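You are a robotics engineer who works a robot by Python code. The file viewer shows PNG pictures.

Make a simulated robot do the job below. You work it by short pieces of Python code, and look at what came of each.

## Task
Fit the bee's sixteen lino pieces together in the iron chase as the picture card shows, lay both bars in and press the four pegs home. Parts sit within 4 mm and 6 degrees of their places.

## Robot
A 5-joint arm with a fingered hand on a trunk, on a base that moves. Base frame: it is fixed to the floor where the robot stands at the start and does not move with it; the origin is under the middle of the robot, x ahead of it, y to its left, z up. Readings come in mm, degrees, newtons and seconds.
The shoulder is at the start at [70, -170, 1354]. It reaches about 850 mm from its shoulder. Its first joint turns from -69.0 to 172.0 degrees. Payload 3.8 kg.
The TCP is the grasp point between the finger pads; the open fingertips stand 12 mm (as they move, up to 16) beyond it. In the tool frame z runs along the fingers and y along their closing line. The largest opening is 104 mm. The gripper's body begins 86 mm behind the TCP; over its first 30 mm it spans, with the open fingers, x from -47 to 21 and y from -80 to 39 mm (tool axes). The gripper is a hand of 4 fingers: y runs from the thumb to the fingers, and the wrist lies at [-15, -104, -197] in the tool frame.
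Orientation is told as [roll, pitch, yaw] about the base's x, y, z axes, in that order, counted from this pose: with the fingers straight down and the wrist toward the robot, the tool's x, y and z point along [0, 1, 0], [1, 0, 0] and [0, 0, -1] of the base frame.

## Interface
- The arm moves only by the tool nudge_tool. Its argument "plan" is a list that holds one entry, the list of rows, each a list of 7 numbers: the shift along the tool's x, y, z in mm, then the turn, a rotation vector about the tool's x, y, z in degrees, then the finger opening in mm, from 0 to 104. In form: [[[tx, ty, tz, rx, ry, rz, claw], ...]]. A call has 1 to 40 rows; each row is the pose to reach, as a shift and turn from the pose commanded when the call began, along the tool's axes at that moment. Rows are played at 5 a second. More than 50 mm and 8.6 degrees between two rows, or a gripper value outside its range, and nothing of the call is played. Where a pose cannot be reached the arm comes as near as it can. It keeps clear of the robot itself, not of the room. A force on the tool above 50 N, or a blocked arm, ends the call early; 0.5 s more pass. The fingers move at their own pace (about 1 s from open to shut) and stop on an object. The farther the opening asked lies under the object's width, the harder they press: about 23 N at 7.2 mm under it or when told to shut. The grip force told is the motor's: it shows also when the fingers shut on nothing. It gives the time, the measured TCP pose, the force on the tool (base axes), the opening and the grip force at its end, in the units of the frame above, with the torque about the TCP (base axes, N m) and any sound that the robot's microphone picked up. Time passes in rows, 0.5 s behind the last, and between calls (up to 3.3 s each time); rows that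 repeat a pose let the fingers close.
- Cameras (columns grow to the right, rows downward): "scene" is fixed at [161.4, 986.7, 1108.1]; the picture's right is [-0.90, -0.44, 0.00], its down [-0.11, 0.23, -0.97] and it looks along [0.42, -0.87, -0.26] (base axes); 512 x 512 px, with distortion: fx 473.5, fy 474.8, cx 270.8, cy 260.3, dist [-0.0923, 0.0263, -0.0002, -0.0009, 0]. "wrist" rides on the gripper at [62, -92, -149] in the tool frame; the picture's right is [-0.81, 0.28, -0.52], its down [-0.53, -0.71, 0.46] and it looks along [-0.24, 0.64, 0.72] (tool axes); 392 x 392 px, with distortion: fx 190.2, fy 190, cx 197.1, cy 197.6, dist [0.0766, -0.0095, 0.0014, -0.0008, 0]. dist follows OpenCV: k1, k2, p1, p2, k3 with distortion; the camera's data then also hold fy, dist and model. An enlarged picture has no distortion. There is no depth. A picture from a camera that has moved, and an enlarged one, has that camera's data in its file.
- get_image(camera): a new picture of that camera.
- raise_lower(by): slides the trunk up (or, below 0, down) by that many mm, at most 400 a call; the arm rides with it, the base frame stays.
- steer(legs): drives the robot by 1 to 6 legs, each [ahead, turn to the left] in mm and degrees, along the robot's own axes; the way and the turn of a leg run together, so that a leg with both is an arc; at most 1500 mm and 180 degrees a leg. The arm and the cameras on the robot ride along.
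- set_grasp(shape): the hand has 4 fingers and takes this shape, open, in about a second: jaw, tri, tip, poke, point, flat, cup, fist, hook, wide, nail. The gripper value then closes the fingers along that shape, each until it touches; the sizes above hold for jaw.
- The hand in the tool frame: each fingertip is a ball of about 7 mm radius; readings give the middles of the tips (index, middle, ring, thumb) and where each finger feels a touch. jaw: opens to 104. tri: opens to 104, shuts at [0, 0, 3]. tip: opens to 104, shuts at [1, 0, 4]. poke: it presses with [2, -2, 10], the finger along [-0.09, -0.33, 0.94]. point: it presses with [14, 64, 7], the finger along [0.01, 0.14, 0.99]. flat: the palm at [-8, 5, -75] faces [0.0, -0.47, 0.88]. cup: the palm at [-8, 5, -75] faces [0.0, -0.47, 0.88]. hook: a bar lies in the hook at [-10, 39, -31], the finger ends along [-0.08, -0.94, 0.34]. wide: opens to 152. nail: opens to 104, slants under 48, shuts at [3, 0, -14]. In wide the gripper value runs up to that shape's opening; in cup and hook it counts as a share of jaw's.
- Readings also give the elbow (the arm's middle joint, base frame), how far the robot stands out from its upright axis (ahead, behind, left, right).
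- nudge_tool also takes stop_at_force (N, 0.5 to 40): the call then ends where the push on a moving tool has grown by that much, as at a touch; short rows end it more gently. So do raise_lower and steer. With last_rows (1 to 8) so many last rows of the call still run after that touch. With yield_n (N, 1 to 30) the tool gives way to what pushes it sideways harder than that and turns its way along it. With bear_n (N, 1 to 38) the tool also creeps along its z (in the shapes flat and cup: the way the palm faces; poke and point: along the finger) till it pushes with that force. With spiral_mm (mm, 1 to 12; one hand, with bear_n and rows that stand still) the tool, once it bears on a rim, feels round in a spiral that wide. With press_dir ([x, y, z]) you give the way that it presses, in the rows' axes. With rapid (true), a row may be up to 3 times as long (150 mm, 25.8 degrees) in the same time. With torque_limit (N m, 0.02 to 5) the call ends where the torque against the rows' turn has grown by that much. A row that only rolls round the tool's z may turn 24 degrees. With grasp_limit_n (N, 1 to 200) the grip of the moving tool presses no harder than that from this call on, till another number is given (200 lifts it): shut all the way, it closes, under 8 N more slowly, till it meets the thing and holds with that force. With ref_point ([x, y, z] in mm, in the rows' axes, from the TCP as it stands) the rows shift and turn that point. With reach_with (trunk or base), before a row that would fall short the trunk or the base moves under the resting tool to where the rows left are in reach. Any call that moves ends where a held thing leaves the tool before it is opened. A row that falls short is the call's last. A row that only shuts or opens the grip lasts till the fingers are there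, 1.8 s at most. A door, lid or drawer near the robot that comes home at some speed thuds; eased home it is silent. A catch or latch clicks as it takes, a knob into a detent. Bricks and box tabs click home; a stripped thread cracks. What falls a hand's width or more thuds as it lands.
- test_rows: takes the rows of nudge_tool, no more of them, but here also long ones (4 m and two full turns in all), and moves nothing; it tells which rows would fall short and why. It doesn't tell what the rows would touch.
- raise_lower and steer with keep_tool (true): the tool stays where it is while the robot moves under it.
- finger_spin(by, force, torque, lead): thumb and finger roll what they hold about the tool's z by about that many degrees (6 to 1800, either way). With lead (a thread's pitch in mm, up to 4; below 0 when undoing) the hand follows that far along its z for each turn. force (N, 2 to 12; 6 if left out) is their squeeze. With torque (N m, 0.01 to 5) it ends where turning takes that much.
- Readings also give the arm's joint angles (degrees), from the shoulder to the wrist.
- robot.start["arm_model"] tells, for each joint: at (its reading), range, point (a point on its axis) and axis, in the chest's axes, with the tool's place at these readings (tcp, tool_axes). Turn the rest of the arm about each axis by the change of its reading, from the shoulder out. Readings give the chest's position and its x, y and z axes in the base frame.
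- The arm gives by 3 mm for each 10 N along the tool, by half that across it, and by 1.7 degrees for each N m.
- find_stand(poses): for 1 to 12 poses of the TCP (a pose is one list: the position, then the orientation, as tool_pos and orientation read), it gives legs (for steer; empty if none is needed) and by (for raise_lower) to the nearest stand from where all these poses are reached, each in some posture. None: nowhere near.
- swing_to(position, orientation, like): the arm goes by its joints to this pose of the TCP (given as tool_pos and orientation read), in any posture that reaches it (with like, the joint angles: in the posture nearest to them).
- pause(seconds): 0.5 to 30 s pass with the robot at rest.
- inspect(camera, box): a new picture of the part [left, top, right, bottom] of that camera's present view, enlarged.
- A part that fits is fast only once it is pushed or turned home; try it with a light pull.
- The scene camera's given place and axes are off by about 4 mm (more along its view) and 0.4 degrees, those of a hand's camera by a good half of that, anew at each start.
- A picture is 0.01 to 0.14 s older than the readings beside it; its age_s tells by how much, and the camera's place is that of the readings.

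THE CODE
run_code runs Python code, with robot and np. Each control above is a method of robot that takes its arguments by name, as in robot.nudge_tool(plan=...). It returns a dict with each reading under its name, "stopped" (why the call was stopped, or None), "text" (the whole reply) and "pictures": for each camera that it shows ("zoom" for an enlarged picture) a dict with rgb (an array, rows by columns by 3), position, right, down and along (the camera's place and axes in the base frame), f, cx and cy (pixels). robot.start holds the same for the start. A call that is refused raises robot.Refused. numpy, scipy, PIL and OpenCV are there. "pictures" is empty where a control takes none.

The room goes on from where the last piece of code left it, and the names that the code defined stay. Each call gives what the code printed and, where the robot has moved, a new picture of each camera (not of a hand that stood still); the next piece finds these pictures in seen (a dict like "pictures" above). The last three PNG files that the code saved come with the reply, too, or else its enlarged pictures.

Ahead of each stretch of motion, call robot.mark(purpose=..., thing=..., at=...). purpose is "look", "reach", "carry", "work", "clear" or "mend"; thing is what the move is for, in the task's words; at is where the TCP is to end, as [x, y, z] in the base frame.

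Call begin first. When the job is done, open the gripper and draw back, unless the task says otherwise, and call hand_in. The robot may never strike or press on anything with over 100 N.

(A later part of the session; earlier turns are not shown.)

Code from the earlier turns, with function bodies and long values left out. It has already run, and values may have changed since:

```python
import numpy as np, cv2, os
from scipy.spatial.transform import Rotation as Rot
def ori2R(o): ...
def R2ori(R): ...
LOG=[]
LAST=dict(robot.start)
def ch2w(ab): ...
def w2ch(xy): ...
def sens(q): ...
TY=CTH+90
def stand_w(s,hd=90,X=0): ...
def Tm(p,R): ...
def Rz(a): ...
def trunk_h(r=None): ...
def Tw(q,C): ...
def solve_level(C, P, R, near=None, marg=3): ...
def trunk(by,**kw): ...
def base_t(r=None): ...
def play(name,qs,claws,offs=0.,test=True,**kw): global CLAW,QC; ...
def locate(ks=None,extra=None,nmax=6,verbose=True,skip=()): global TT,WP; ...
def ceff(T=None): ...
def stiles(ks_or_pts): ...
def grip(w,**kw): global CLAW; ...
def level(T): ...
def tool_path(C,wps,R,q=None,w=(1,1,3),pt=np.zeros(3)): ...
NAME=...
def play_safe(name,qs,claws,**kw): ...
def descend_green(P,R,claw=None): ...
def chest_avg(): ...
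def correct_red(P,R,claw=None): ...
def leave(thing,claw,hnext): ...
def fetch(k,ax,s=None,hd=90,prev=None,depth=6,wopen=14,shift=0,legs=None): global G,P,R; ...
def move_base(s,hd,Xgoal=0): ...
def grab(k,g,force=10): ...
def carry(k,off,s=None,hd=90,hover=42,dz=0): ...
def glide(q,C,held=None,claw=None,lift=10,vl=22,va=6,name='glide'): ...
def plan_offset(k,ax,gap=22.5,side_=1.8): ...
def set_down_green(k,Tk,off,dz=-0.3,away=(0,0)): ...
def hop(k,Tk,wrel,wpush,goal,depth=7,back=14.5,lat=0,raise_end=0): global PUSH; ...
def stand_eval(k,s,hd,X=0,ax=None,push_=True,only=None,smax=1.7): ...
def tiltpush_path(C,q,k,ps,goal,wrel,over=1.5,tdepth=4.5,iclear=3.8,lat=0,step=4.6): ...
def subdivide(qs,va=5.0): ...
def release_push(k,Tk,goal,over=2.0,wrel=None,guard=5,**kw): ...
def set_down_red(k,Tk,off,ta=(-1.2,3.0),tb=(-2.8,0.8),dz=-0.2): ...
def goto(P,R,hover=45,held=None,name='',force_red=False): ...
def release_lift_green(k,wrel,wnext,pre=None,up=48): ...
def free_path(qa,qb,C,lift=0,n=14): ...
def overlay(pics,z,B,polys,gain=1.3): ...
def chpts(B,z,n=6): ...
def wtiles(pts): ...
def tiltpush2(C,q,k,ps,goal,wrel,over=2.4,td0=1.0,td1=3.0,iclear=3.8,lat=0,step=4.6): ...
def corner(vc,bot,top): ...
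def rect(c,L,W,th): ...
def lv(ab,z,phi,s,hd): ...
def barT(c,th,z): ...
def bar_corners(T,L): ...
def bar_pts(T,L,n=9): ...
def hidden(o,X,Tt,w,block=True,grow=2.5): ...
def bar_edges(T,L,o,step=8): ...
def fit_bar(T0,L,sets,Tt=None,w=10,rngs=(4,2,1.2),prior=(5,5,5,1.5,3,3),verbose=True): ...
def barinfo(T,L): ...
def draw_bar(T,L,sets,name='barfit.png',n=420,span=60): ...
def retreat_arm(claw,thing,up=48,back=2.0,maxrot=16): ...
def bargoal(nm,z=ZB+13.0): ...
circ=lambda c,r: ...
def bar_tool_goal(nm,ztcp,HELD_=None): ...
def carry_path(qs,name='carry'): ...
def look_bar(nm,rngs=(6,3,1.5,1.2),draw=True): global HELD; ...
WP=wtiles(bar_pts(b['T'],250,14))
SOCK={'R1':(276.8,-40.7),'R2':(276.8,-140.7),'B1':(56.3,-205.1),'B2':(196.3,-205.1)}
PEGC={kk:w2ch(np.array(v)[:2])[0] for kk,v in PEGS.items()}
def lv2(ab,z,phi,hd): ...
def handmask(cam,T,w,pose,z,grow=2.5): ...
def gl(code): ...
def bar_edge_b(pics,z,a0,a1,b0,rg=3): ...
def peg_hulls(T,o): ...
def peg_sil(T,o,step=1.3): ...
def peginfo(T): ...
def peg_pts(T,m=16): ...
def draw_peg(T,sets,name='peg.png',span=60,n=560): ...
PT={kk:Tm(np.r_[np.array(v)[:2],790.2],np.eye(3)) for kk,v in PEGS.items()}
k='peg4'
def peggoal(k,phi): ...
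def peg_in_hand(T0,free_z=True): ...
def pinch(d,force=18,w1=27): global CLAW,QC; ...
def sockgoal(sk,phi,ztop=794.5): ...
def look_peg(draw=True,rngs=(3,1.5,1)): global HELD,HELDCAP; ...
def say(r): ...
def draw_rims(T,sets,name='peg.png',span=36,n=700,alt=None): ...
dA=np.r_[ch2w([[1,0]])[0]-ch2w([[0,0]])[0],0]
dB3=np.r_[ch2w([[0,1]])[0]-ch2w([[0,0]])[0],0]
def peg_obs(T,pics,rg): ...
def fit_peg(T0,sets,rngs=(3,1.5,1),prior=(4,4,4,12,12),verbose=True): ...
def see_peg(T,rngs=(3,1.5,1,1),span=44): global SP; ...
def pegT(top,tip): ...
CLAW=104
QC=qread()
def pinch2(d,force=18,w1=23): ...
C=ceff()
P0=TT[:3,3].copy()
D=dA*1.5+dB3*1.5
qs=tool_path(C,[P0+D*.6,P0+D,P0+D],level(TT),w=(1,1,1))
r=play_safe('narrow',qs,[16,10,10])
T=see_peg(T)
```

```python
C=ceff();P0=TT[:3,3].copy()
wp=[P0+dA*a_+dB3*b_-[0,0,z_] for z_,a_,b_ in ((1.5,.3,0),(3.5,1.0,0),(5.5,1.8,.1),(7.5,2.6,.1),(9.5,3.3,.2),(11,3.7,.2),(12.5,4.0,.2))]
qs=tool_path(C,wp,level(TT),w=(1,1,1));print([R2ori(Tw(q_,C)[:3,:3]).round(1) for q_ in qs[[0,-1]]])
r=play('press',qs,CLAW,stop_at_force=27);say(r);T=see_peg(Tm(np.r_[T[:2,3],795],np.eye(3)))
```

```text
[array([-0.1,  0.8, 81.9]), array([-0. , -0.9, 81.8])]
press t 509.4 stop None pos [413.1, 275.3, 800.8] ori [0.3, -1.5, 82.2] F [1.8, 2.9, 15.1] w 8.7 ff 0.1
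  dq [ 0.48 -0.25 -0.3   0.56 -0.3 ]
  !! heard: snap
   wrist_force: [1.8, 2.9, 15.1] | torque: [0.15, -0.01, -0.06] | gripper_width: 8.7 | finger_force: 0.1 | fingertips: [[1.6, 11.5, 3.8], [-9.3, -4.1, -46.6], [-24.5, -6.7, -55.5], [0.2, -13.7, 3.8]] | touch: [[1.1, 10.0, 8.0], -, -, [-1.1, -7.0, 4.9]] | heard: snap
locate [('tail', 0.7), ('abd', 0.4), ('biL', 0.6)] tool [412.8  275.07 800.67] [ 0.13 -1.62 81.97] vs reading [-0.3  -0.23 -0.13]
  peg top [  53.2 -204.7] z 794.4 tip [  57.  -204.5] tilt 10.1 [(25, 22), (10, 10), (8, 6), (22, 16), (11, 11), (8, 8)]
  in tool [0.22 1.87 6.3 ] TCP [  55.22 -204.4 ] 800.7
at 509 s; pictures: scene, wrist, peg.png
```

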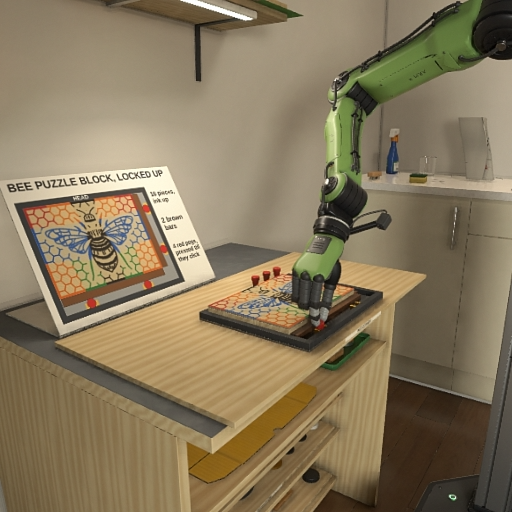

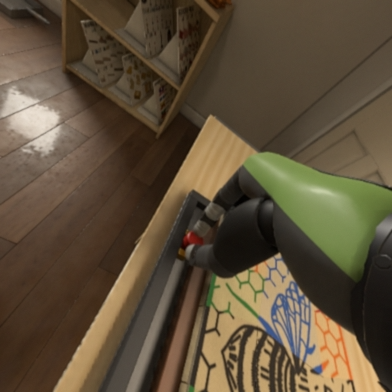

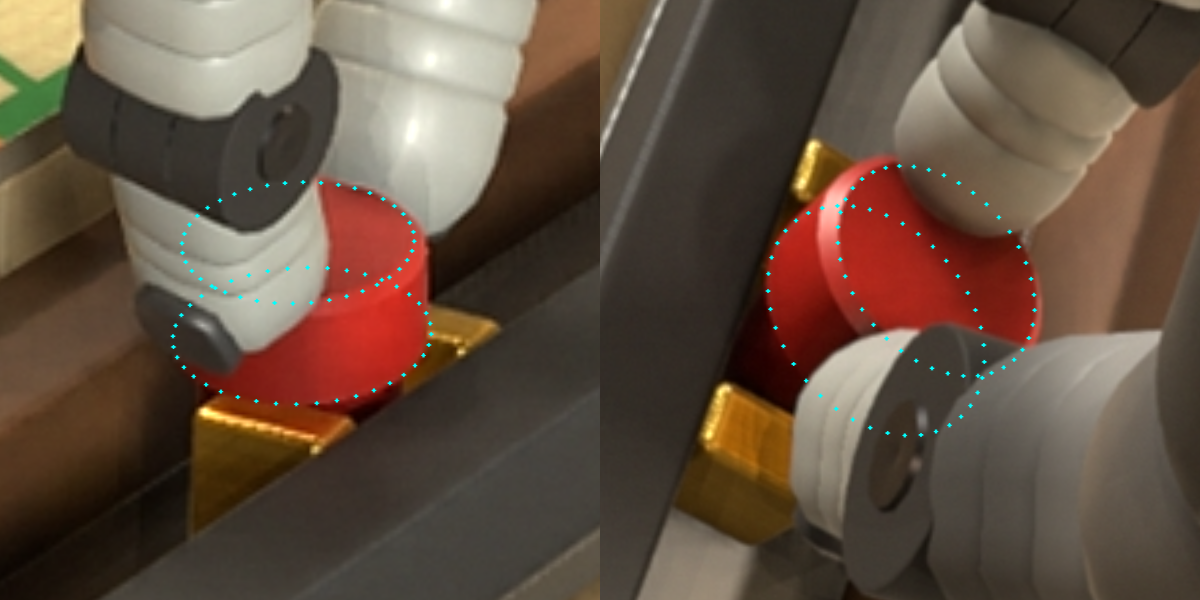

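```python
r=trunk(12);say(r);T=see_peg(T)
```

```text
trunk 12.0 t 510.3 stop None pos [414.7, 271.0, 809.5] ori [0.1, -1.0, 81.8] F [-0.4, -0.5, 0.0] w 10.9 ff 0.0
   wrist_force: [-0.4, -0.5, 0.0] | torque: [-0.01, 0.02, -0.01] | gripper_width: 10.9 | finger_force: 0.0 | fingertips: [[1.6, 11.5, 3.8], [-9.3, -4.1, -46.6], [-24.5, -6.7, -55.5], [-0.2, -13.4, 2.8]]
locate [('tail', 0.9), ('grL', 0.5), ('abd', 0.5), ('biL', 0.5), ('thor', 0.2)] tool [414.01 270.28 808.58] [ 0.06 -0.9  81.76] vs reading [-0.69 -0.72 -0.92]
  peg top [  53.4 -204. ] z 794.9 tip [  55.5 -205.1] tilt 6.3 [(34, 24), (23, 23), (11, 10), (25, 22), (14, 14), (12, 8)]
  in tool [ 1.42  6.17 13.81] TCP [  59.77 -202.47] 808.6
at 510 s; pictures: scene, wrist, peg.png
```

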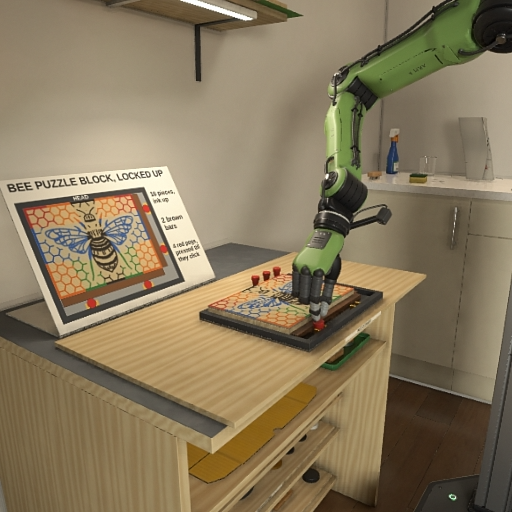

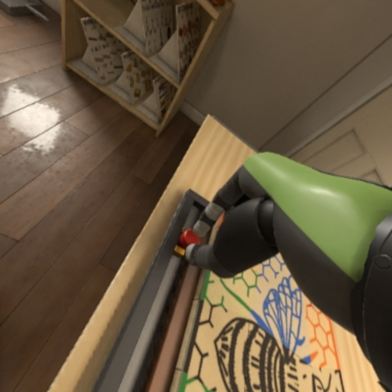

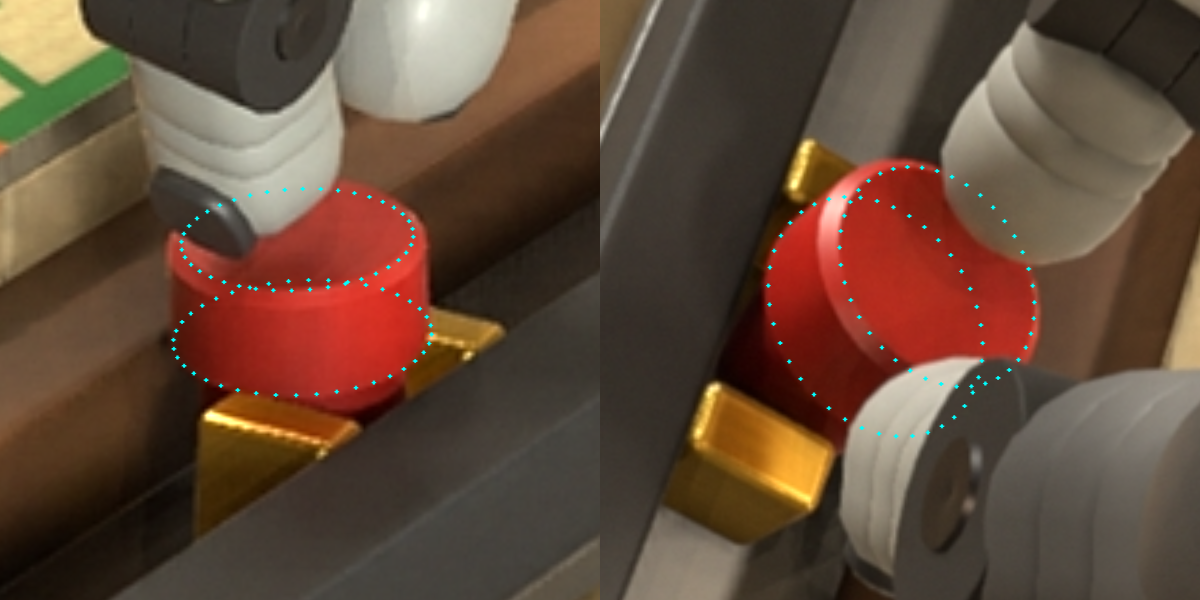

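```python
robot.mark(purpose='mend',thing=NAME[k],at=[float(v) for v in np.r_[ch2w([[54.0,-203.6]])[0],796.2]])
def shift_to(ab,claws,dz=0.,name='shift',**kw):
    C=ceff();P0=TT[:3,3].copy();D=np.r_[ch2w([ab])[0]-P0[:2],dz];n=len(claws)
    ss=np.minimum(1,(np.arange(n)+1)/max(1,n-1));ss=ss*ss*(3-2*ss)*.5+ss*.5
    qs=tool_path(C,[P0+D*s for s in ss],level(TT),w=(1,1,1));return play(name,qs,claws,**kw)
r=shift_to([54.2,-203.3],[20,29,29,29]);locate();print(w2ch(TT[:2,3]))
r=trunk(796.0-TT[2,3],stop_at_force=4);T=see_peg(T)
```

```text
shift t 511.6 stop None pos [415.8, 277.2, 809.4] ori [-0.2, -2.1, 81.6] F [0.1, 0.6, 0.0] w 31.1 ff 0.0
  dq [-0.46  0.16 -0.08 -0.31  0.07]
locate [('tail', 0.7), ('grL', 0.7), ('abd', 0.4), ('biL', 0.6)] tool [415.01 276.61 809.26] [-0.3  -2.16 81.63] vs reading [-0.79 -0.59 -0.14]
[[  53.37 -202.44]]
trunk -13.3 t 512.9 stop None pos [416.1, 276.9, 796.8] ori [-0.2, -2.1, 81.6] F [-0.1, -0.3, -0.4] w 31.1 ff 0.1
locate [('tail', 0.9), ('abd', 0.3), ('biL', 0.7)] tool [414.89 276.59 795.24] [-0.19 -2.03 81.53] vs reading [-1.21 -0.31 -1.56]
  peg top [  53.5 -204.1] z 795.2 tip [  56.3 -204.4] tilt 7.3 [(28, 27), (15, 13), (6, 4), (43, 40), (23, 23), (12, 8)]
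  in tool [ 1.53 -0.09  0.  ] TCP [  53.4  -202.57] 795.2
at 513 s; pictures: scene, wrist, peg.png
```

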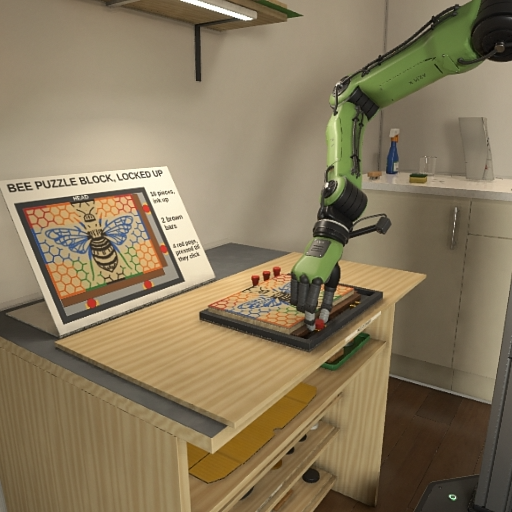

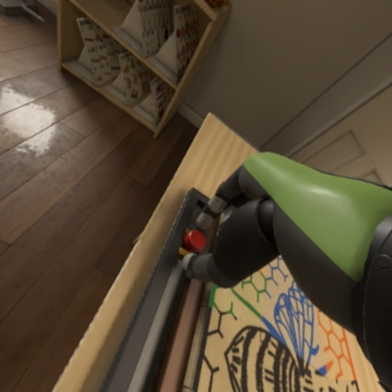

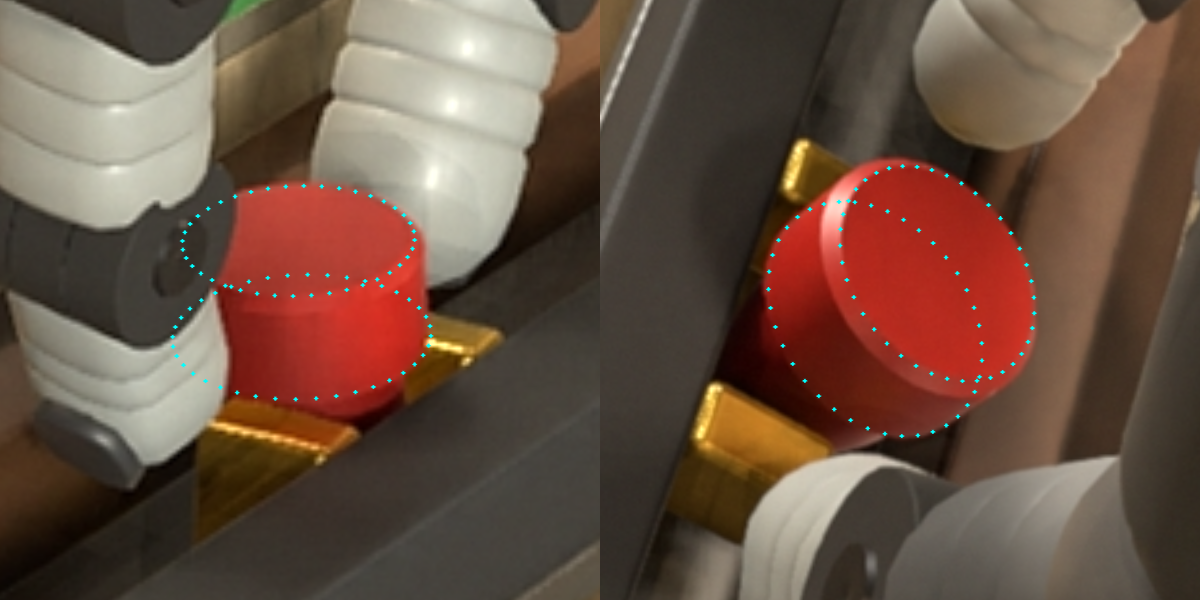

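```python
r=grip(0,grasp_limit_n=16);say(r)
r=trunk(2.5,stop_at_force=12);say(r);T=see_peg(T)
```

```text
grip t 514.2 stop None pos [415.7, 276.6, 796.3] ori [-0.2, -2.0, 81.6] F [-0.6, -0.8, 0.9] w 13.9 ff 16.1
  tips [0.0, 13.7, 4.8] [-0.1, -15.5, 2.4] touch [[0.0, 8.8, 3.4], None, None, [0.1, -11.4, 5.1]]
   wrist_force: [-0.6, -0.8, 0.9] | mean force: [-0.12, -0.19, 0.53] | torque: [-0.05, 0.02, 0.02] | gripper_width: 13.9 | finger_force: 16.1 | fingertips: [[0.0, 13.7, 4.8], [-9.9, -3.5, -48.6], [-25.2, -7.5, -57.2], [-0.1, -15.5, 2.4]] | touch: [[0.0, 8.8, 3.4], -, -, [0.1, -11.4, 5.1]]
trunk 2.5 t 515.1 stop None pos [417.0, 276.3, 797.4] ori [-0.2, -2.0, 81.6] F [-0.9, -0.3, -5.5] w 13.7 ff 16.0
   wrist_force: [-0.9, -0.3, -5.5] | torque: [0.03, 0.01, 0.0] | gripper_width: 13.7 | finger_force: 16.0 | fingertips: [[1.4, 12.8, 3.5], [-9.6, -3.1, -55.4], [-25.0, -6.5, -64.4], [-0.1, -15.5, 2.4]] | touch: [[1.1, 9.0, 2.4], -, -, [-0.7, -9.8, 3.2]]
locate [('tail', 0.7), ('abd', 0.4), ('biL', 0.6)] tool [415.21 275.91 796.35] [-0.18 -2.   81.58] vs reading [-1.79 -0.39 -1.05]
  peg top [  54.3 -203.8] z 795.7 tip [  55.9 -204.6] tilt 4.8 [(24, 24), (12, 10), (8, 7), (28, 24), (12, 12), (8, 4)]
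  in tool [ 1.62 -0.27  0.67] TCP [  54.02 -202.14] 796.3
at 515 s; pictures: scene, wrist, peg.png
```

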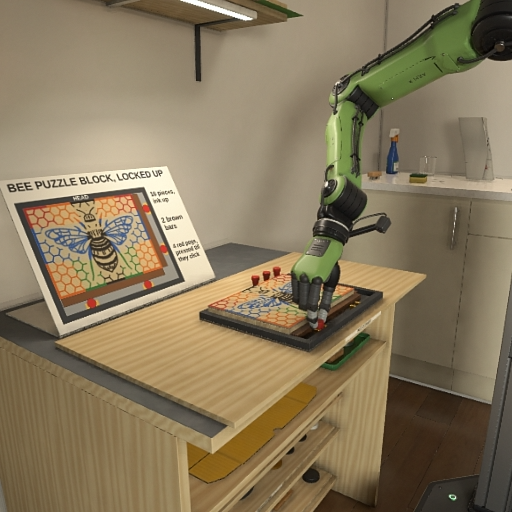

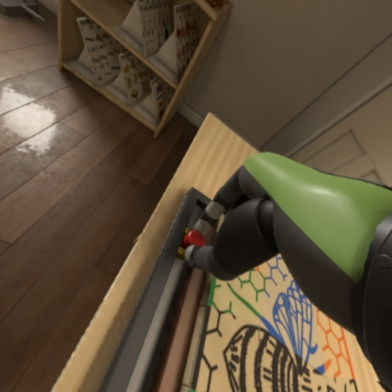

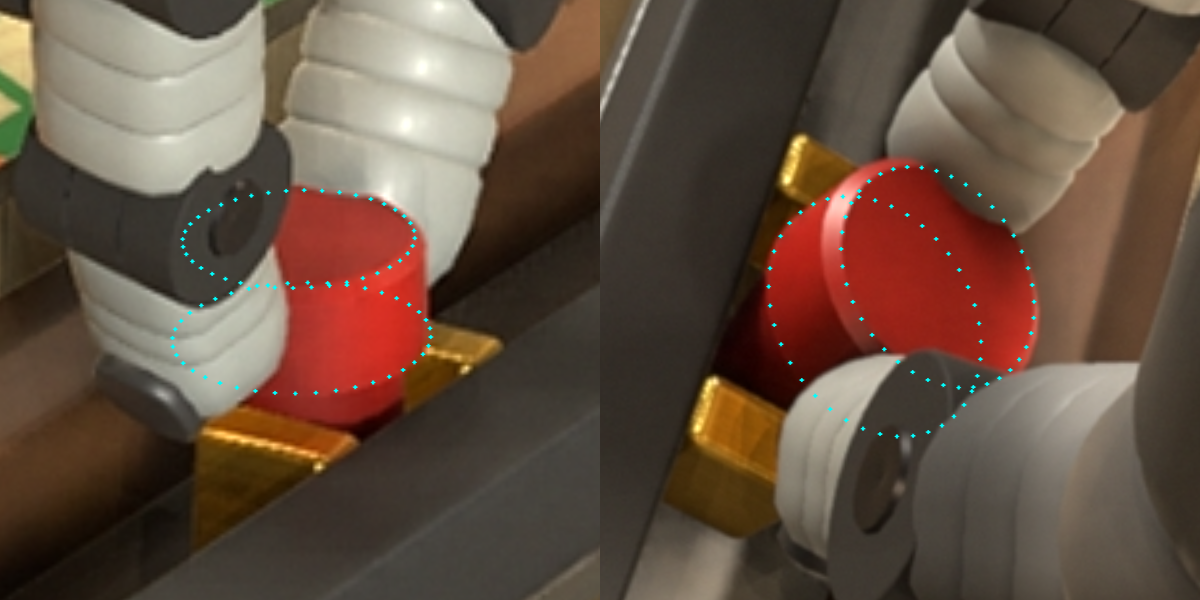

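```python
r=trunk(4.5,stop_at_force=12);say(r);T=see_peg(Tm(T[:3,3]+[0,0,3],T[:3,:3]),rngs=(4,2,1.5,1))
```

```text
trunk 4.5 t 516.2 stop None pos [414.8, 276.6, 804.0] ori [-0.1, -2.1, 81.6] F [-0.5, -4.1, 4.7] w 10.9 ff 0.1
   wrist_force: [-0.5, -4.1, 4.7] | torque: [-0.06, 0.02, 0.0] | gripper_width: 10.9 | finger_force: 0.1 | fingertips: [[3.5, 1.3, 0.0], [-8.1, -3.0, -58.5], [-25.4, -4.4, -65.6], [-0.5, -8.1, 0.9]]
locate [('tail', 0.5), ('grL', 0.6), ('abd', 0.5), ('biL', 0.6)] tool [413.83 275.96 803.65] [-0.21 -2.08 81.52] vs reading [-0.97 -0.64 -0.35]
  peg top [  53.9 -204.8] z 796.8 tip [  50.9 -202.3] tilt 10.3 [(24, 15), (11, 6), (0, 0), (18, 11), (11, 11), (0, 0)]
  in tool [1.35 0.02 6.85] TCP [  54.18 -203.52] 803.6
at 516 s; pictures: scene, wrist, peg.png
```

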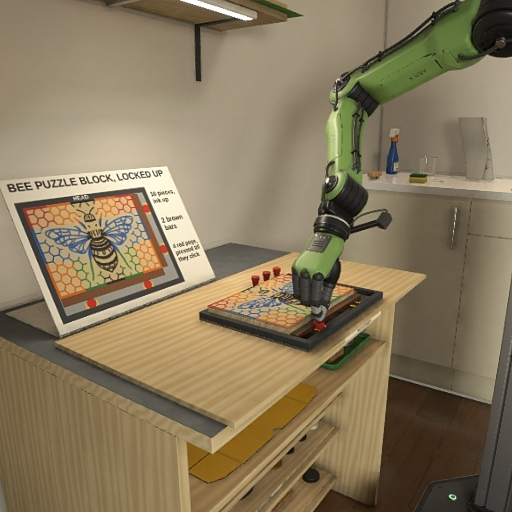

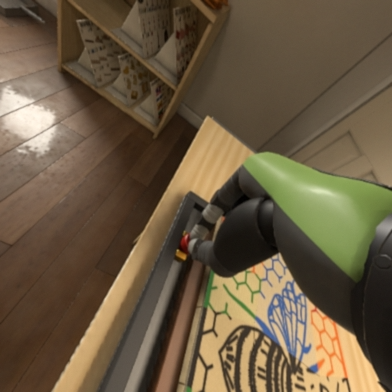

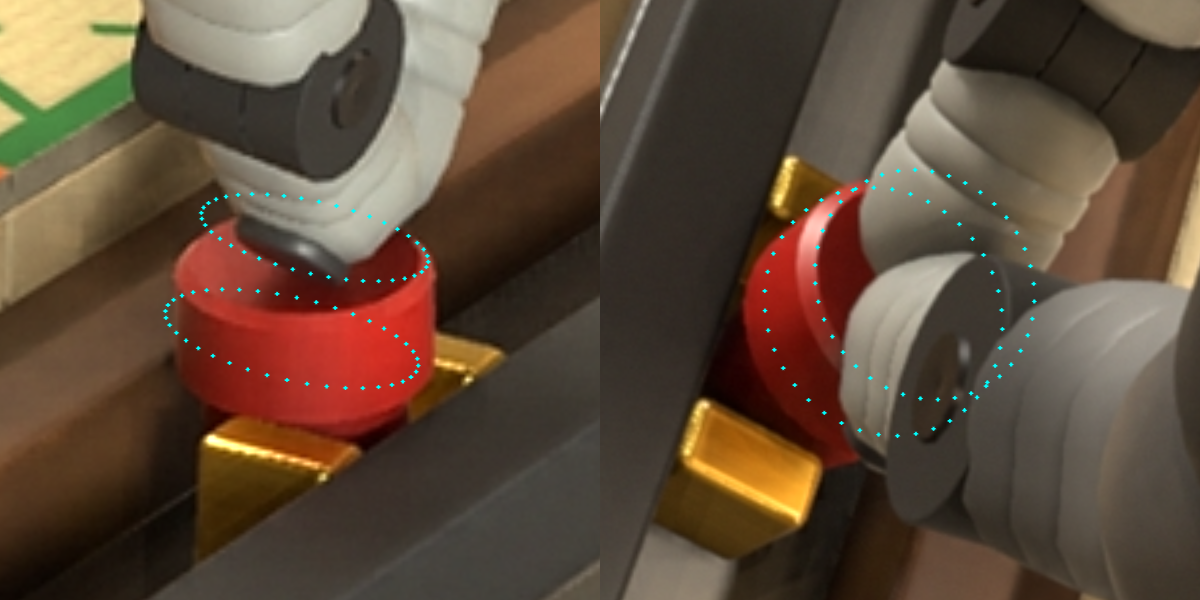

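```python
r=trunk(4);r=grip(29);say(r);T=see_peg(pegT((53.6,-204.1,795.0),(56.3,-204.4)))
```

```text
trunk 4.0 t 517.4 stop the held thing left the tool; the commanded pose is now the measured one pos [416.8, 277.9, 805.7] ori [-0.1, -2.2, 81.6] F [0.2, 0.1, 0.5] w 0.0 ff 7.1
grip t 519.0 stop None pos [416.9, 277.7, 805.4] ori [-0.1, -2.2, 81.6] F [0.9, 0.5, 0.1] w 31.0 ff 0.1
  tips [0.1, 21.1, 4.1] [0.6, -23.4, 3.6] touch None
   wrist_force: [0.9, 0.5, 0.1] | mean force: [-0.15, -0.01, 0.46] | torque: [0.02, 0.0, -0.02] | gripper_width: 31.0 | finger_force: 0.1 | fingertips: [[0.1, 21.1, 4.1], [-8.7, -5.2, -47.2], [-25.2, -6.9, -54.0], [0.6, -23.4, 3.6]]
locate [('tail', 0.7), ('grL', 0.7), ('abd', 0.4), ('biL', 0.7)] tool [414.74 276.59 806.42] [-0.21 -2.18 81.58] vs reading [-2.16 -1.11  1.02]
  peg top [  54.5 -204.4] z 794.9 tip [  55.8 -204.5] tilt 3.5 [(36, 30), (16, 14), (9, 2), (38, 34), (16, 16), (10, 10)]
  in tool [ 1.77 -1.48 11.47] TCP [  53.42 -202.71] 806.4
at 519 s; pictures: scene, wrist, peg.png
```

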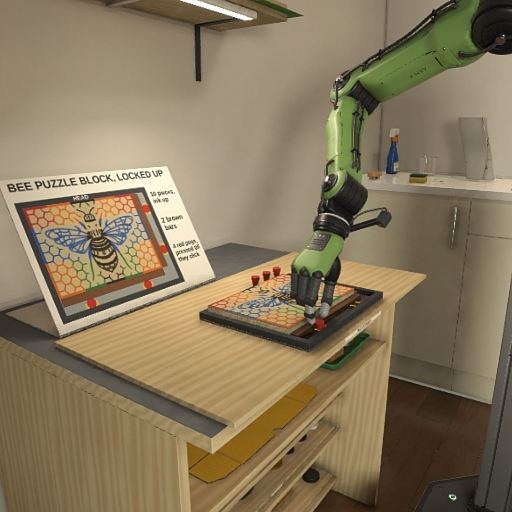

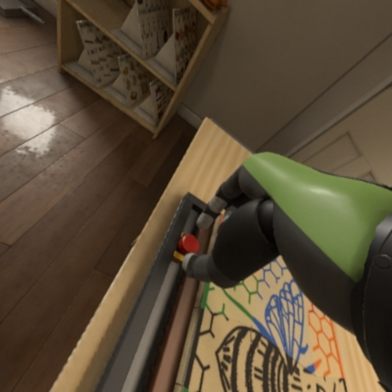

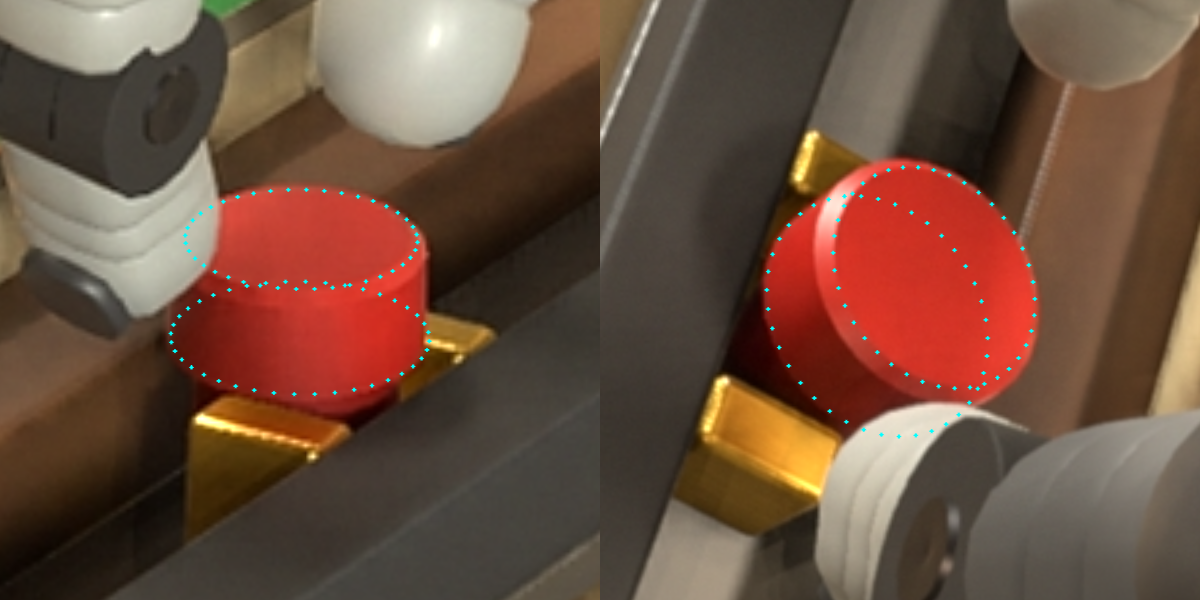

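```python
PDONE={'B1':T.copy()}
bb=base_t();print(bb,trunk_h())
def jac(q,C):
    T0=Tw(q,C);J=[]
    for i in range(5):
        d=np.zeros(5);d[i]=.01;T1=Tw(q+d,C);J.append(np.r_[T1[:3,3]-T0[:3,3],Rot.from_matrix(T1[:3,:3]@T0[:3,:3].T).as_rotvec()]/np.radians(.01))
    return np.array(J).T
C=ceff();J=jac(QC,C);W2C=np.array([dA,dB3,[0,0,1]])
for i in range(5): print(i,(W2C@J[:3,i]).round(),'per N if k=1e6:',(W2C@J[:3,i]*J[2,i]/1e6).round(3))
def lv3(ab,z,phi,hd):
    bw=stand_w(bb[1],hd,bb[0]);C=Tm([bw[0],bw[1],1354],Rz(bw[2]));P=np.r_[ch2w([ab])[0],z];R=ori2R([0,0,TY+phi])
    a_=solve_level(C,P,R,marg=3)
    return a_ and (a_[0],1354+a_[1],C)
for nm,ab,z,ph in [(s_,SOCK[s_],795.5,range(-30,16,5)) for s_ in('R1','R2')]+[('B2',SOCK['B2'],795.5,range(80,106,5))]:
    for hd in (bb[2],86):
        print(nm,hd,[(p,round(o[1]),o[0].round().tolist()) for p in ph for o in [lv3(ab,z,p,hd)] if o])
```

```text
[-16.48  51.39  89.74] 1304.0
0 [-496.    3.  218.] per N if k=1e6: [-0.11  0.    0.05]
1 [-166.  145.  136.] per N if k=1e6: [-0.02  0.02  0.02]
2 [-113. -445.  198.] per N if k=1e6: [-0.02 -0.09  0.04]
3 [ -75. -199.   59.] per N if k=1e6: [-0.   -0.01  0.  ]
4 [-11. -35.   9.] per N if k=1e6: [-0. -0.  0.]
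R1 89.73611941452708 [(-20, 1461, [-36.0, 37.0, 71.0, -53.0, 127.0]), (-15, 1436, [-42.0, 40.0, 79.0, -54.0, 128.0]), (-10, 1408, [-49.0, 45.0, 86.0, -54.0, 130.0]), (-5, 1371, [-58.0, 52.0, 95.0, -55.0, 136.0])]
R1 86 [(-25, 1466, [-30.0, 35.0, 69.0, -57.0, 124.0]), (-20, 1446, [-35.0, 38.0, 76.0, -57.0, 124.0]), (-15, 1426, [-40.0, 41.0, 82.0, -57.0, 124.0]), (-10, 1403, [-46.0, 45.0, 88.0, -56.0, 125.0]), (-5, 1375, [-53.0, 51.0, 95.0, -56.0, 129.0])]
R2 89.73611941452708 [(-30, 1402, [-45.0, 34.0, 100.0, -79.0, 139.0]), (-25, 1375, [-50.0, 38.0, 107.0, -80.0, 139.0]), (-20, 1349, [-56.0, 42.0, 113.0, -80.0, 141.0]), (-15, 1323, [-61.0, 48.0, 119.0, -80.0, 144.0])]
R2 86 [(-30, 1381, [-44.0, 36.0, 105.0, -83.0, 136.0]), (-25, 1359, [-49.0, 39.0, 111.0, -83.0, 136.0]), (-20, 1337, [-53.0, 43.0, 116.0, -83.0, 137.0]), (-15, 1315, [-58.0, 49.0, 121.0, -82.0, 139.0])]
B2 89.73611941452708 [(80, 1469, [-43.0, 29.0, 79.0, -0.0, 37.0]), (85, 1433, [-49.0, 35.0, 88.0, -3.0, 39.0]), (90, 1408, [-53.0, 40.0, 93.0, -3.0, 40.0]), (95, 1390, [-56.0, 44.0, 96.0, -1.0, 40.0]), (100, 1375, [-59.0, 48.0, 98.0, 0.0, 40.0]), (105, 1364, [-61.0, 52.0, 99.0, 2.0, 39.0])]
B2 86 [(80, 1421, [-48.0, 35.0, 92.0, -9.0, 40.0]), (85, 1395, [-52.0, 41.0, 98.0, -9.0, 41.0]), (90, 1377, [-55.0, 45.0, 101.0, -7.0, 42.0]), (95, 1363, [-58.0, 50.0, 103.0, -6.0, 42.0]), (100, 1352, [-60.0, 54.0, 104.0, -3.0, 42.0]), (105, 1343, [-62.0, 57.0, 104.0, -1.0, 41.0])]
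at 519 s; pictures: none, as the robot has not moved
```

```python
jacw=jac
import linecache,re
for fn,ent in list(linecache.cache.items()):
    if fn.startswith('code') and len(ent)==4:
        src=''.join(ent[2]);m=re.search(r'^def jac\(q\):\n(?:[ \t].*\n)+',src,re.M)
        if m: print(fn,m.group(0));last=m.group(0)
exec(last);print(sens(QC))
print([(n_,r_.get('heard')) for n_,r_ in LOG if r_.get('heard')])
# names defined twice with different signatures in this context
defs={}
for fn,ent in list(linecache.cache.items()):
    if fn.startswith('code') and len(ent)==4:
        for m in re.finditer(r'^def (\w+)\((.*?)\):',''.join(ent[2]),re.M): defs.setdefault(m.group(1),[]).append((int(fn[4:]),m.group(2)[:40]))
print({n_:v for n_,v in defs.items() if len(v)>1 and v[-1][0]>97})
```

```text
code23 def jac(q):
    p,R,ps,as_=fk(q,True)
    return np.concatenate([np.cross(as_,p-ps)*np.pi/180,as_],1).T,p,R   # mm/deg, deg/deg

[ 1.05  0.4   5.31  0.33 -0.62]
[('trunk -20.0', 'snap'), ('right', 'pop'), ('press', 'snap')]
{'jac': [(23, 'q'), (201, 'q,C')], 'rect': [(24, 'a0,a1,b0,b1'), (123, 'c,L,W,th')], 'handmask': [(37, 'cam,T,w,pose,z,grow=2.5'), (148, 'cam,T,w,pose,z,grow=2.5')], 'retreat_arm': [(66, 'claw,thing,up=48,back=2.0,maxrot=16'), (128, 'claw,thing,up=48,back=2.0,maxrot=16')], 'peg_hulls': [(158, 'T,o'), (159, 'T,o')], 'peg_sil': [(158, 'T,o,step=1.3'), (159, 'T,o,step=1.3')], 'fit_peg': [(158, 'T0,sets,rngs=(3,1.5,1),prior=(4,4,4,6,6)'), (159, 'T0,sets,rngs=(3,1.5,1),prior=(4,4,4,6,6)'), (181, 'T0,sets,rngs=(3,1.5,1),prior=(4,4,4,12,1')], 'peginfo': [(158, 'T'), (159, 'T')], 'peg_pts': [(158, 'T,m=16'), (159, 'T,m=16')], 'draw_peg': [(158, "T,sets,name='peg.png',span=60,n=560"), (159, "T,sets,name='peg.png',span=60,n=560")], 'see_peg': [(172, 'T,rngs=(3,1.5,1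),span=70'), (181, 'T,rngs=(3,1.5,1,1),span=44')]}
at 519 s; pictures: none, as the robot has not moved
```

```python
KJ=np.array([.5e6,.7e6,.8e6,.3e6,.1e6])
def drift(q,C):
    J=jacw(q,C);return W2C@(J[:3]@(J[2]/KJ))
print('B1',drift(QC,ceff()))
for nm,phi in (('B2',92),('R1',-10),('R2',-18)):
    q_,h_,C_=lv3(SOCK[nm],795.5,phi,bb[2]);print(nm,round(h_),drift(q_,C_),sens(q_))
print([(p,lv2(PEGC['peg1'],792,p,bb[2])) for p in (40,44,48,52,56)])
k='peg1';P,R=peggoal(k,48);P[2]=PT[k][2,3]+1.3
robot.mark(purpose='reach',thing=NAME[k],at=[float(v) for v in P])
g=goto(P,R,38,name=k)
locate(extra=peg_pts(PT[k]));sp=stiles(peg_pts(PT[k]));Tp_=fit_peg(PT[k],[sp,WP],prior=(4,4,4,.02,.02));draw_peg(Tp_,[sp,WP]);print('to go',P-TT[:3,3])
```

```text
B1 [-0.29 -0.12  0.18]
B2 1400 [-0.24 -0.08  0.11] [ 0.64  0.01  5.28  5.02 -3.74]
R1 1408 [-0.08  0.15  0.1 ] [ -0.67   1.1  -15.     9.73  -6.22]
R2 1339 [-0.04  0.05  0.06] [ -0.53   1.27 -10.68   8.6   -5.32]
[(40, ' 1424g'), (44, ' 1416g'), (48, ' 1409g'), (52, ' 1401g'), (56, ' 1393r')]
goto peg1 green q [-39.  50.  54.   5.  81.] trunk 102.9 sens [ 0.73 -1.16 11.48  2.7  -1.89]
trunk 102.9 t 520.8 stop None pos [415.4, 276.6, 909.5] ori [-0.3, -2.0, 81.6] F [0.3, -0.1, 0.5] w 31.0 ff 0.0
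swing t 522.9 stop None pos [638.7, 81.1, 829.8] ori [0.5, 3.8, 39.4] F [0.9, 0.1, -0.2] w 31.0 ff 0.0
  goal [638.05  80.81 830.12] [ 0.23  3.77 39.3 ] dq [-0.11  0.14 -0.17  0.48  0.22]
locate [('boR', 0.5), ('redR', 0.8), ('orTR', 1.0), ('biR', 0.5), ('thor', 1.0), ('head', 1.3)] tool [637.84  80.32 829.74] [ 0.52  3.87 39.39] vs reading [-0.86 -0.78 -0.06]
  peg top [213.7  47.1] z 790.6 tip [213.7  47.1] tilt 0.0 [(66, 64), (17, 15), (13, 7), (56, 46), (17, 15), (4, 0)]
to go [  0.21   0.49 -37.63]
at 523 s; pictures: scene, wrist, peg.png
```

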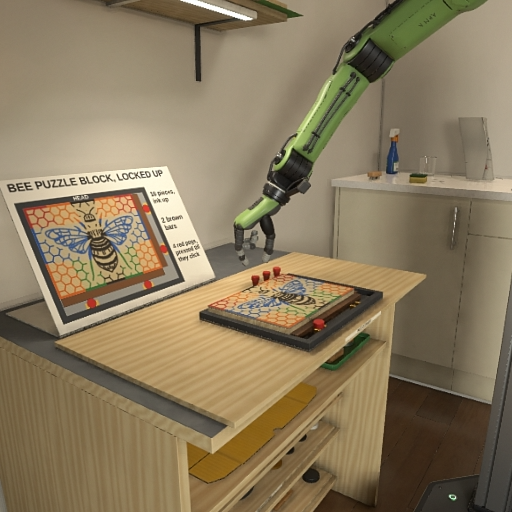

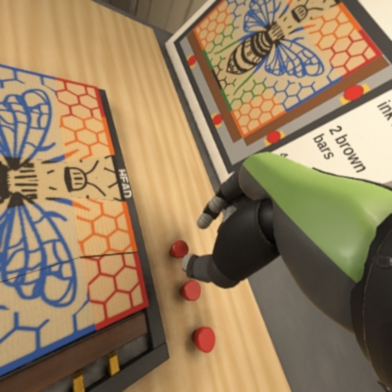

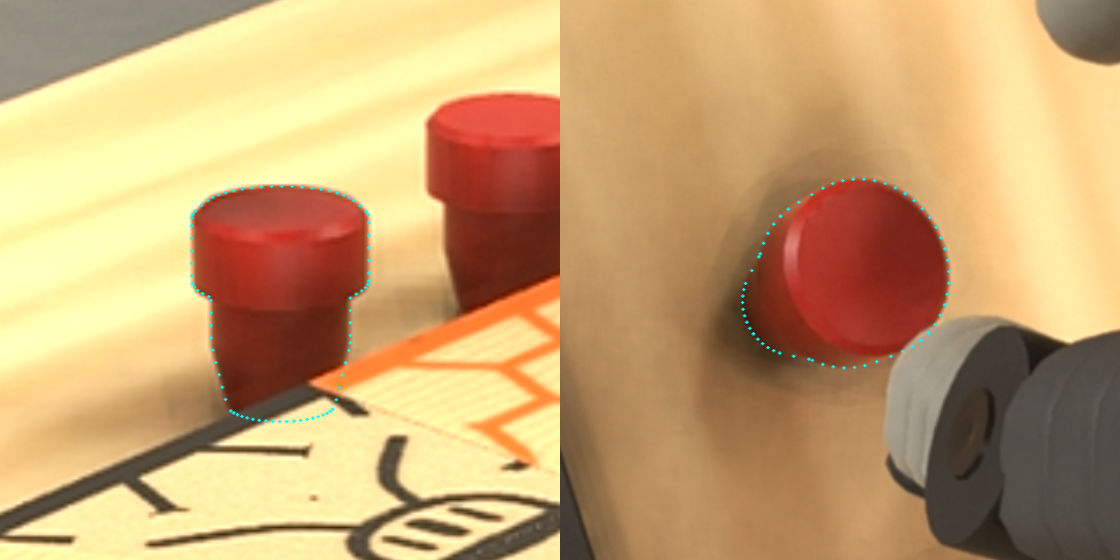

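```python
def peggoal(k,phi,zr=1.2): 
    R=ori2R([0,0,TY+phi]);return PT[k][:3,3]+[0,0,zr]-R[:,0]*0.4-R[:,1]*0.2,R
PT[k]=Tp_;P,R=peggoal(k,48)
descend_green(P,R,claw=28)
Tp_,sp=peg_in_hand(PT[k])
```

```text
end tilt [ 0.04  0.16 39.28]
down t 524.2 stop None pos [637.8, 81.3, 792.8] ori [0.0, 0.1, 39.4] F [0.6, -0.2, 0.6] w 26.5 ff 0.1
  dq [-0.03 -0.01  0.28 -0.2  -0.08]
locate [('redR', 0.9), ('orTR', 0.7), ('thor', 1.5), ('head', 0.9), ('orTL', 0.9), ('redL', 0.9)] tool [637.32  80.56 792.4 ] [-0.04  0.17 39.41] vs reading [-0.48 -0.74 -0.4 ]
  peg top [213.6  47.1] z 790.6 tip [213.6  47.1] tilt 0.0 [(47, 45), (10, 6), (11, 9), (58, 47), (15, 14), (3, 3)]
  in tool [-0.14 -0.07  1.79] wrist only [-0.64  0.64  2.96] tips [0.1, 21.1, 4.1] [-1.0, -22.3, 2.8]
at 524 s; pictures: scene, wrist, peg.png
```

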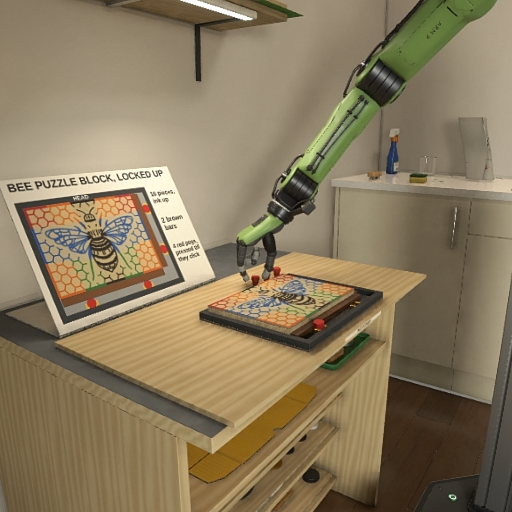

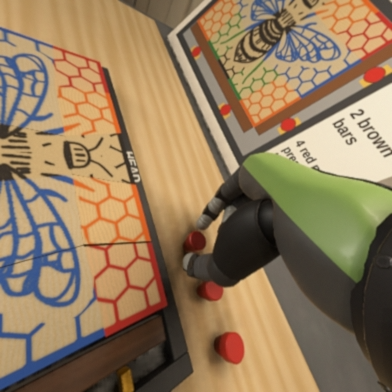

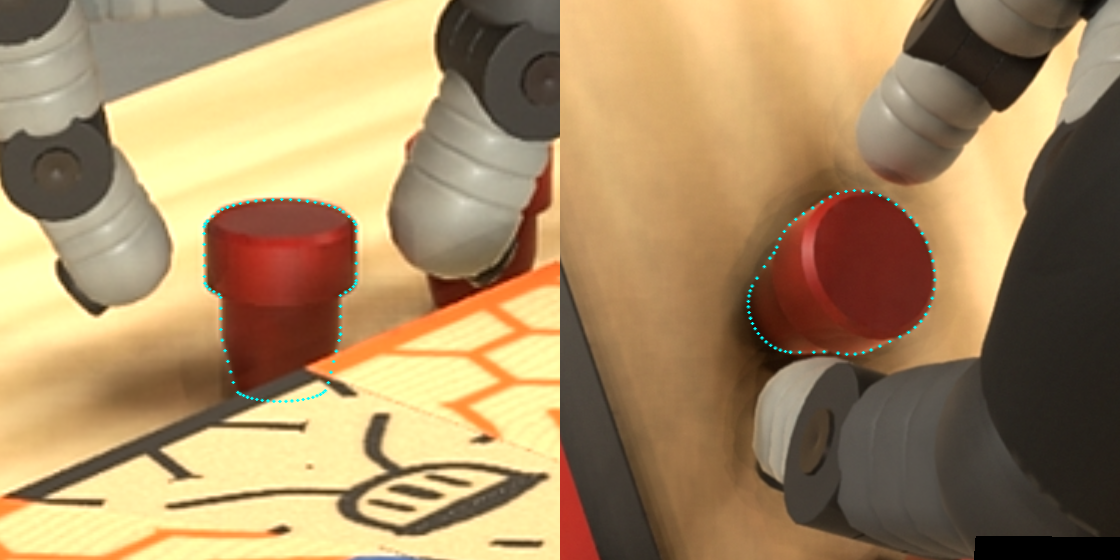

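```python
import inspect as _i
print(k, CLAW, LAST['gripper_width'], np.linalg.inv(TT)@Tp_)
say(LAST)
```

```text
peg1 28.0 26.5 [[-0.63  0.77 -0.   -0.14]
 [ 0.77  0.63 -0.   -0.07]
 [-0.   -0.   -1.    1.79]
 [ 0.    0.    0.    1.  ]]
   wrist_force: [0.6, -0.2, 0.6] | torque: [0.04, -0.02, 0.01] | gripper_width: 26.5 | finger_force: 0.1 | fingertips: [[0.1, 21.1, 4.1], [-9.9, -5.3, -46.5], [-25.2, -6.9, -54.0], [-1.0, -22.3, 2.8]]
at 524 s; pictures: none, as the robot has not moved
```

```python
robot.mark(purpose='reach',thing='second peg',at=[float(v) for v in TT[:3,3]])
r=pinch([-0.4,0,0.5],force=18,w1=23);say(r)
T=see_peg(Tp_)
```

```text
pinch t 525.7 stop None pos [638.3, 80.3, 791.2] ori [-0.1, 0.0, 39.4] F [0.9, 1.6, 0.2] w 19.7 ff 17.8
  tips [12.2, 10.3, 3.6] [-4.2, -11.1, 1.0] [[9.0, 8.0, 2.7], None, None, [-1.5, -7.0, 1.0]]
   wrist_force: [0.9, 1.6, 0.2] | mean force: [-0.14, -0.19, -0.29] | torque: [0.01, 0.02, 0.04] | gripper_width: 19.7 | finger_force: 17.8 | fingertips: [[12.2, 10.3, 3.6], [-7.6, -3.5, -53.3], [-24.6, -7.3, -62.0], [-4.2, -11.1, 1.0]] | touch: [[9.0, 8.0, 2.7], -, -, [-1.5, -7.0, 1.0]]
locate [('redR', 1.0), ('orTR', 0.7), ('thor', 1.4), ('head', 0.9), ('orTL', 0.9), ('redL', 0.8)] tool [637.74  79.9  790.69] [-0.04  0.03 39.39] vs reading [-0.56 -0.4  -0.51]
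  peg top [211.2  45.6] z 791.6 tip [212.3  43.7] tilt 5.7 [(30, 28), (8, 8), (8, 2), (53, 48), (15, 14), (7, 7)]
  in tool [ 3.27  0.81 -0.94] TCP [214.02  47.53] 790.7
at 526 s; pictures: scene, wrist, peg.png
```

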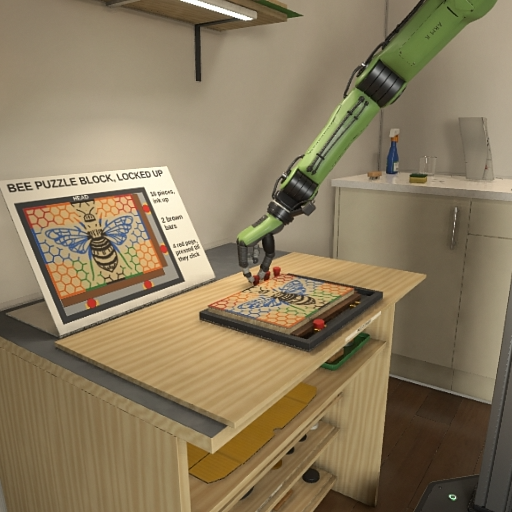

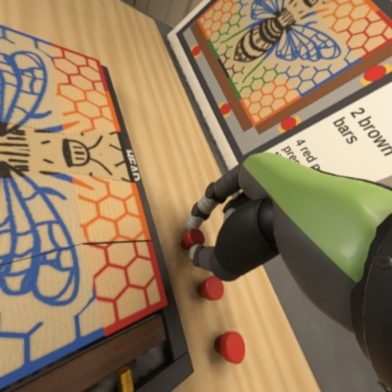

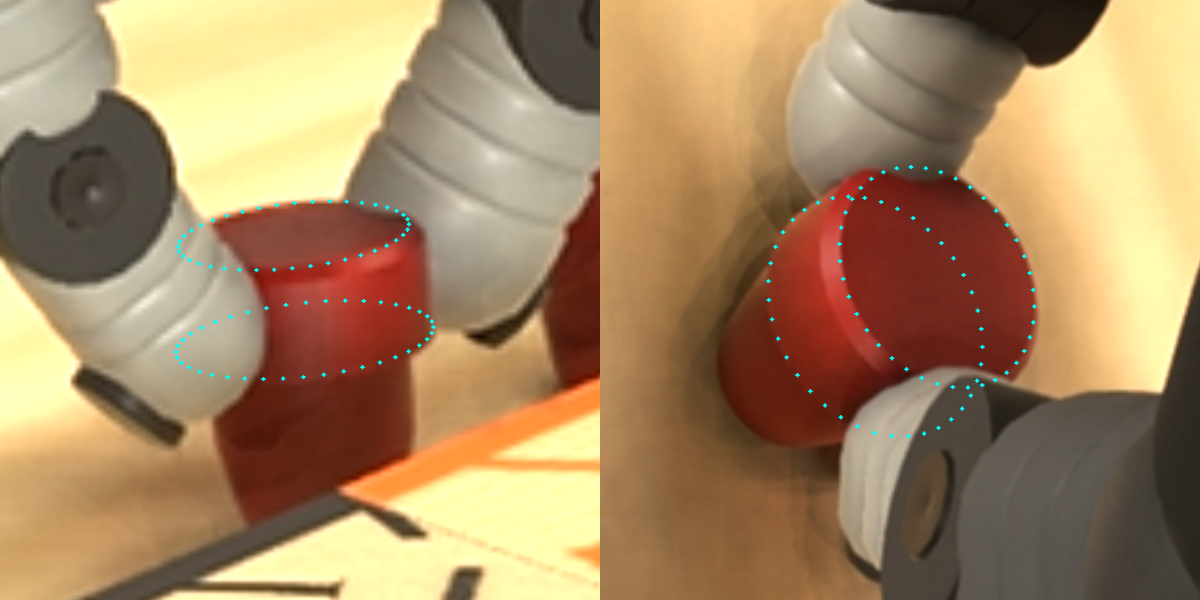

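```python
robot.mark(purpose='mend',thing='second peg',at=[float(v) for v in TT[:3,3]])
r=grip(28);say(r)
T0=pegT([212.3,44.5,790.7],[212.3,44.5])
T,sp=peg_in_hand(T0);print(peginfo(T),w2ch(TT[:2,3]))
```

```text
grip t 527.0 stop None pos [638.3, 80.3, 791.2] ori [-0.1, 0.0, 39.4] F [-0.7, -0.8, -0.1] w 27.5 ff 0.0
  tips [2.6, 19.1, 3.6] [-1.6, -21.0, 3.2] touch None
   wrist_force: [-0.7, -0.8, -0.1] | mean force: [0.02, -0.08, -0.19] | torque: [-0.02, 0.04, -0.03] | gripper_width: 27.5 | finger_force: 0.0 | fingertips: [[2.6, 19.1, 3.6], [-8.6, -3.8, -47.5], [-25.0, -6.9, -56.0], [-1.6, -21.0, 3.2]]
locate [('redR', 1.0), ('orTR', 0.8), ('thor', 1.4), ('head', 0.9), ('orTL', 0.8), ('redL', 0.9)] tool [637.78  79.88 790.71] [-0.03  0.03 39.39] vs reading [-0.52 -0.42 -0.49]
  peg top [211.8  43.2] z 790.7 tip [211.8  43.2] tilt 0.0 [(44, 42), (18, 18), (10, 4), (60, 52), (15, 15), (4, 4)]
  in tool [ 4.81 -1.26 -0.01] wrist only [ 4.54 -0.9   0.72] tips [2.6, 19.1, 3.6] [-1.6, -21.0, 3.2]
top [211.8  43.2] z 790.7 tip [211.8  43.2] tilt 0.0 [[214.03  47.58]]
at 527 s; pictures: scene, wrist, peg.png
```

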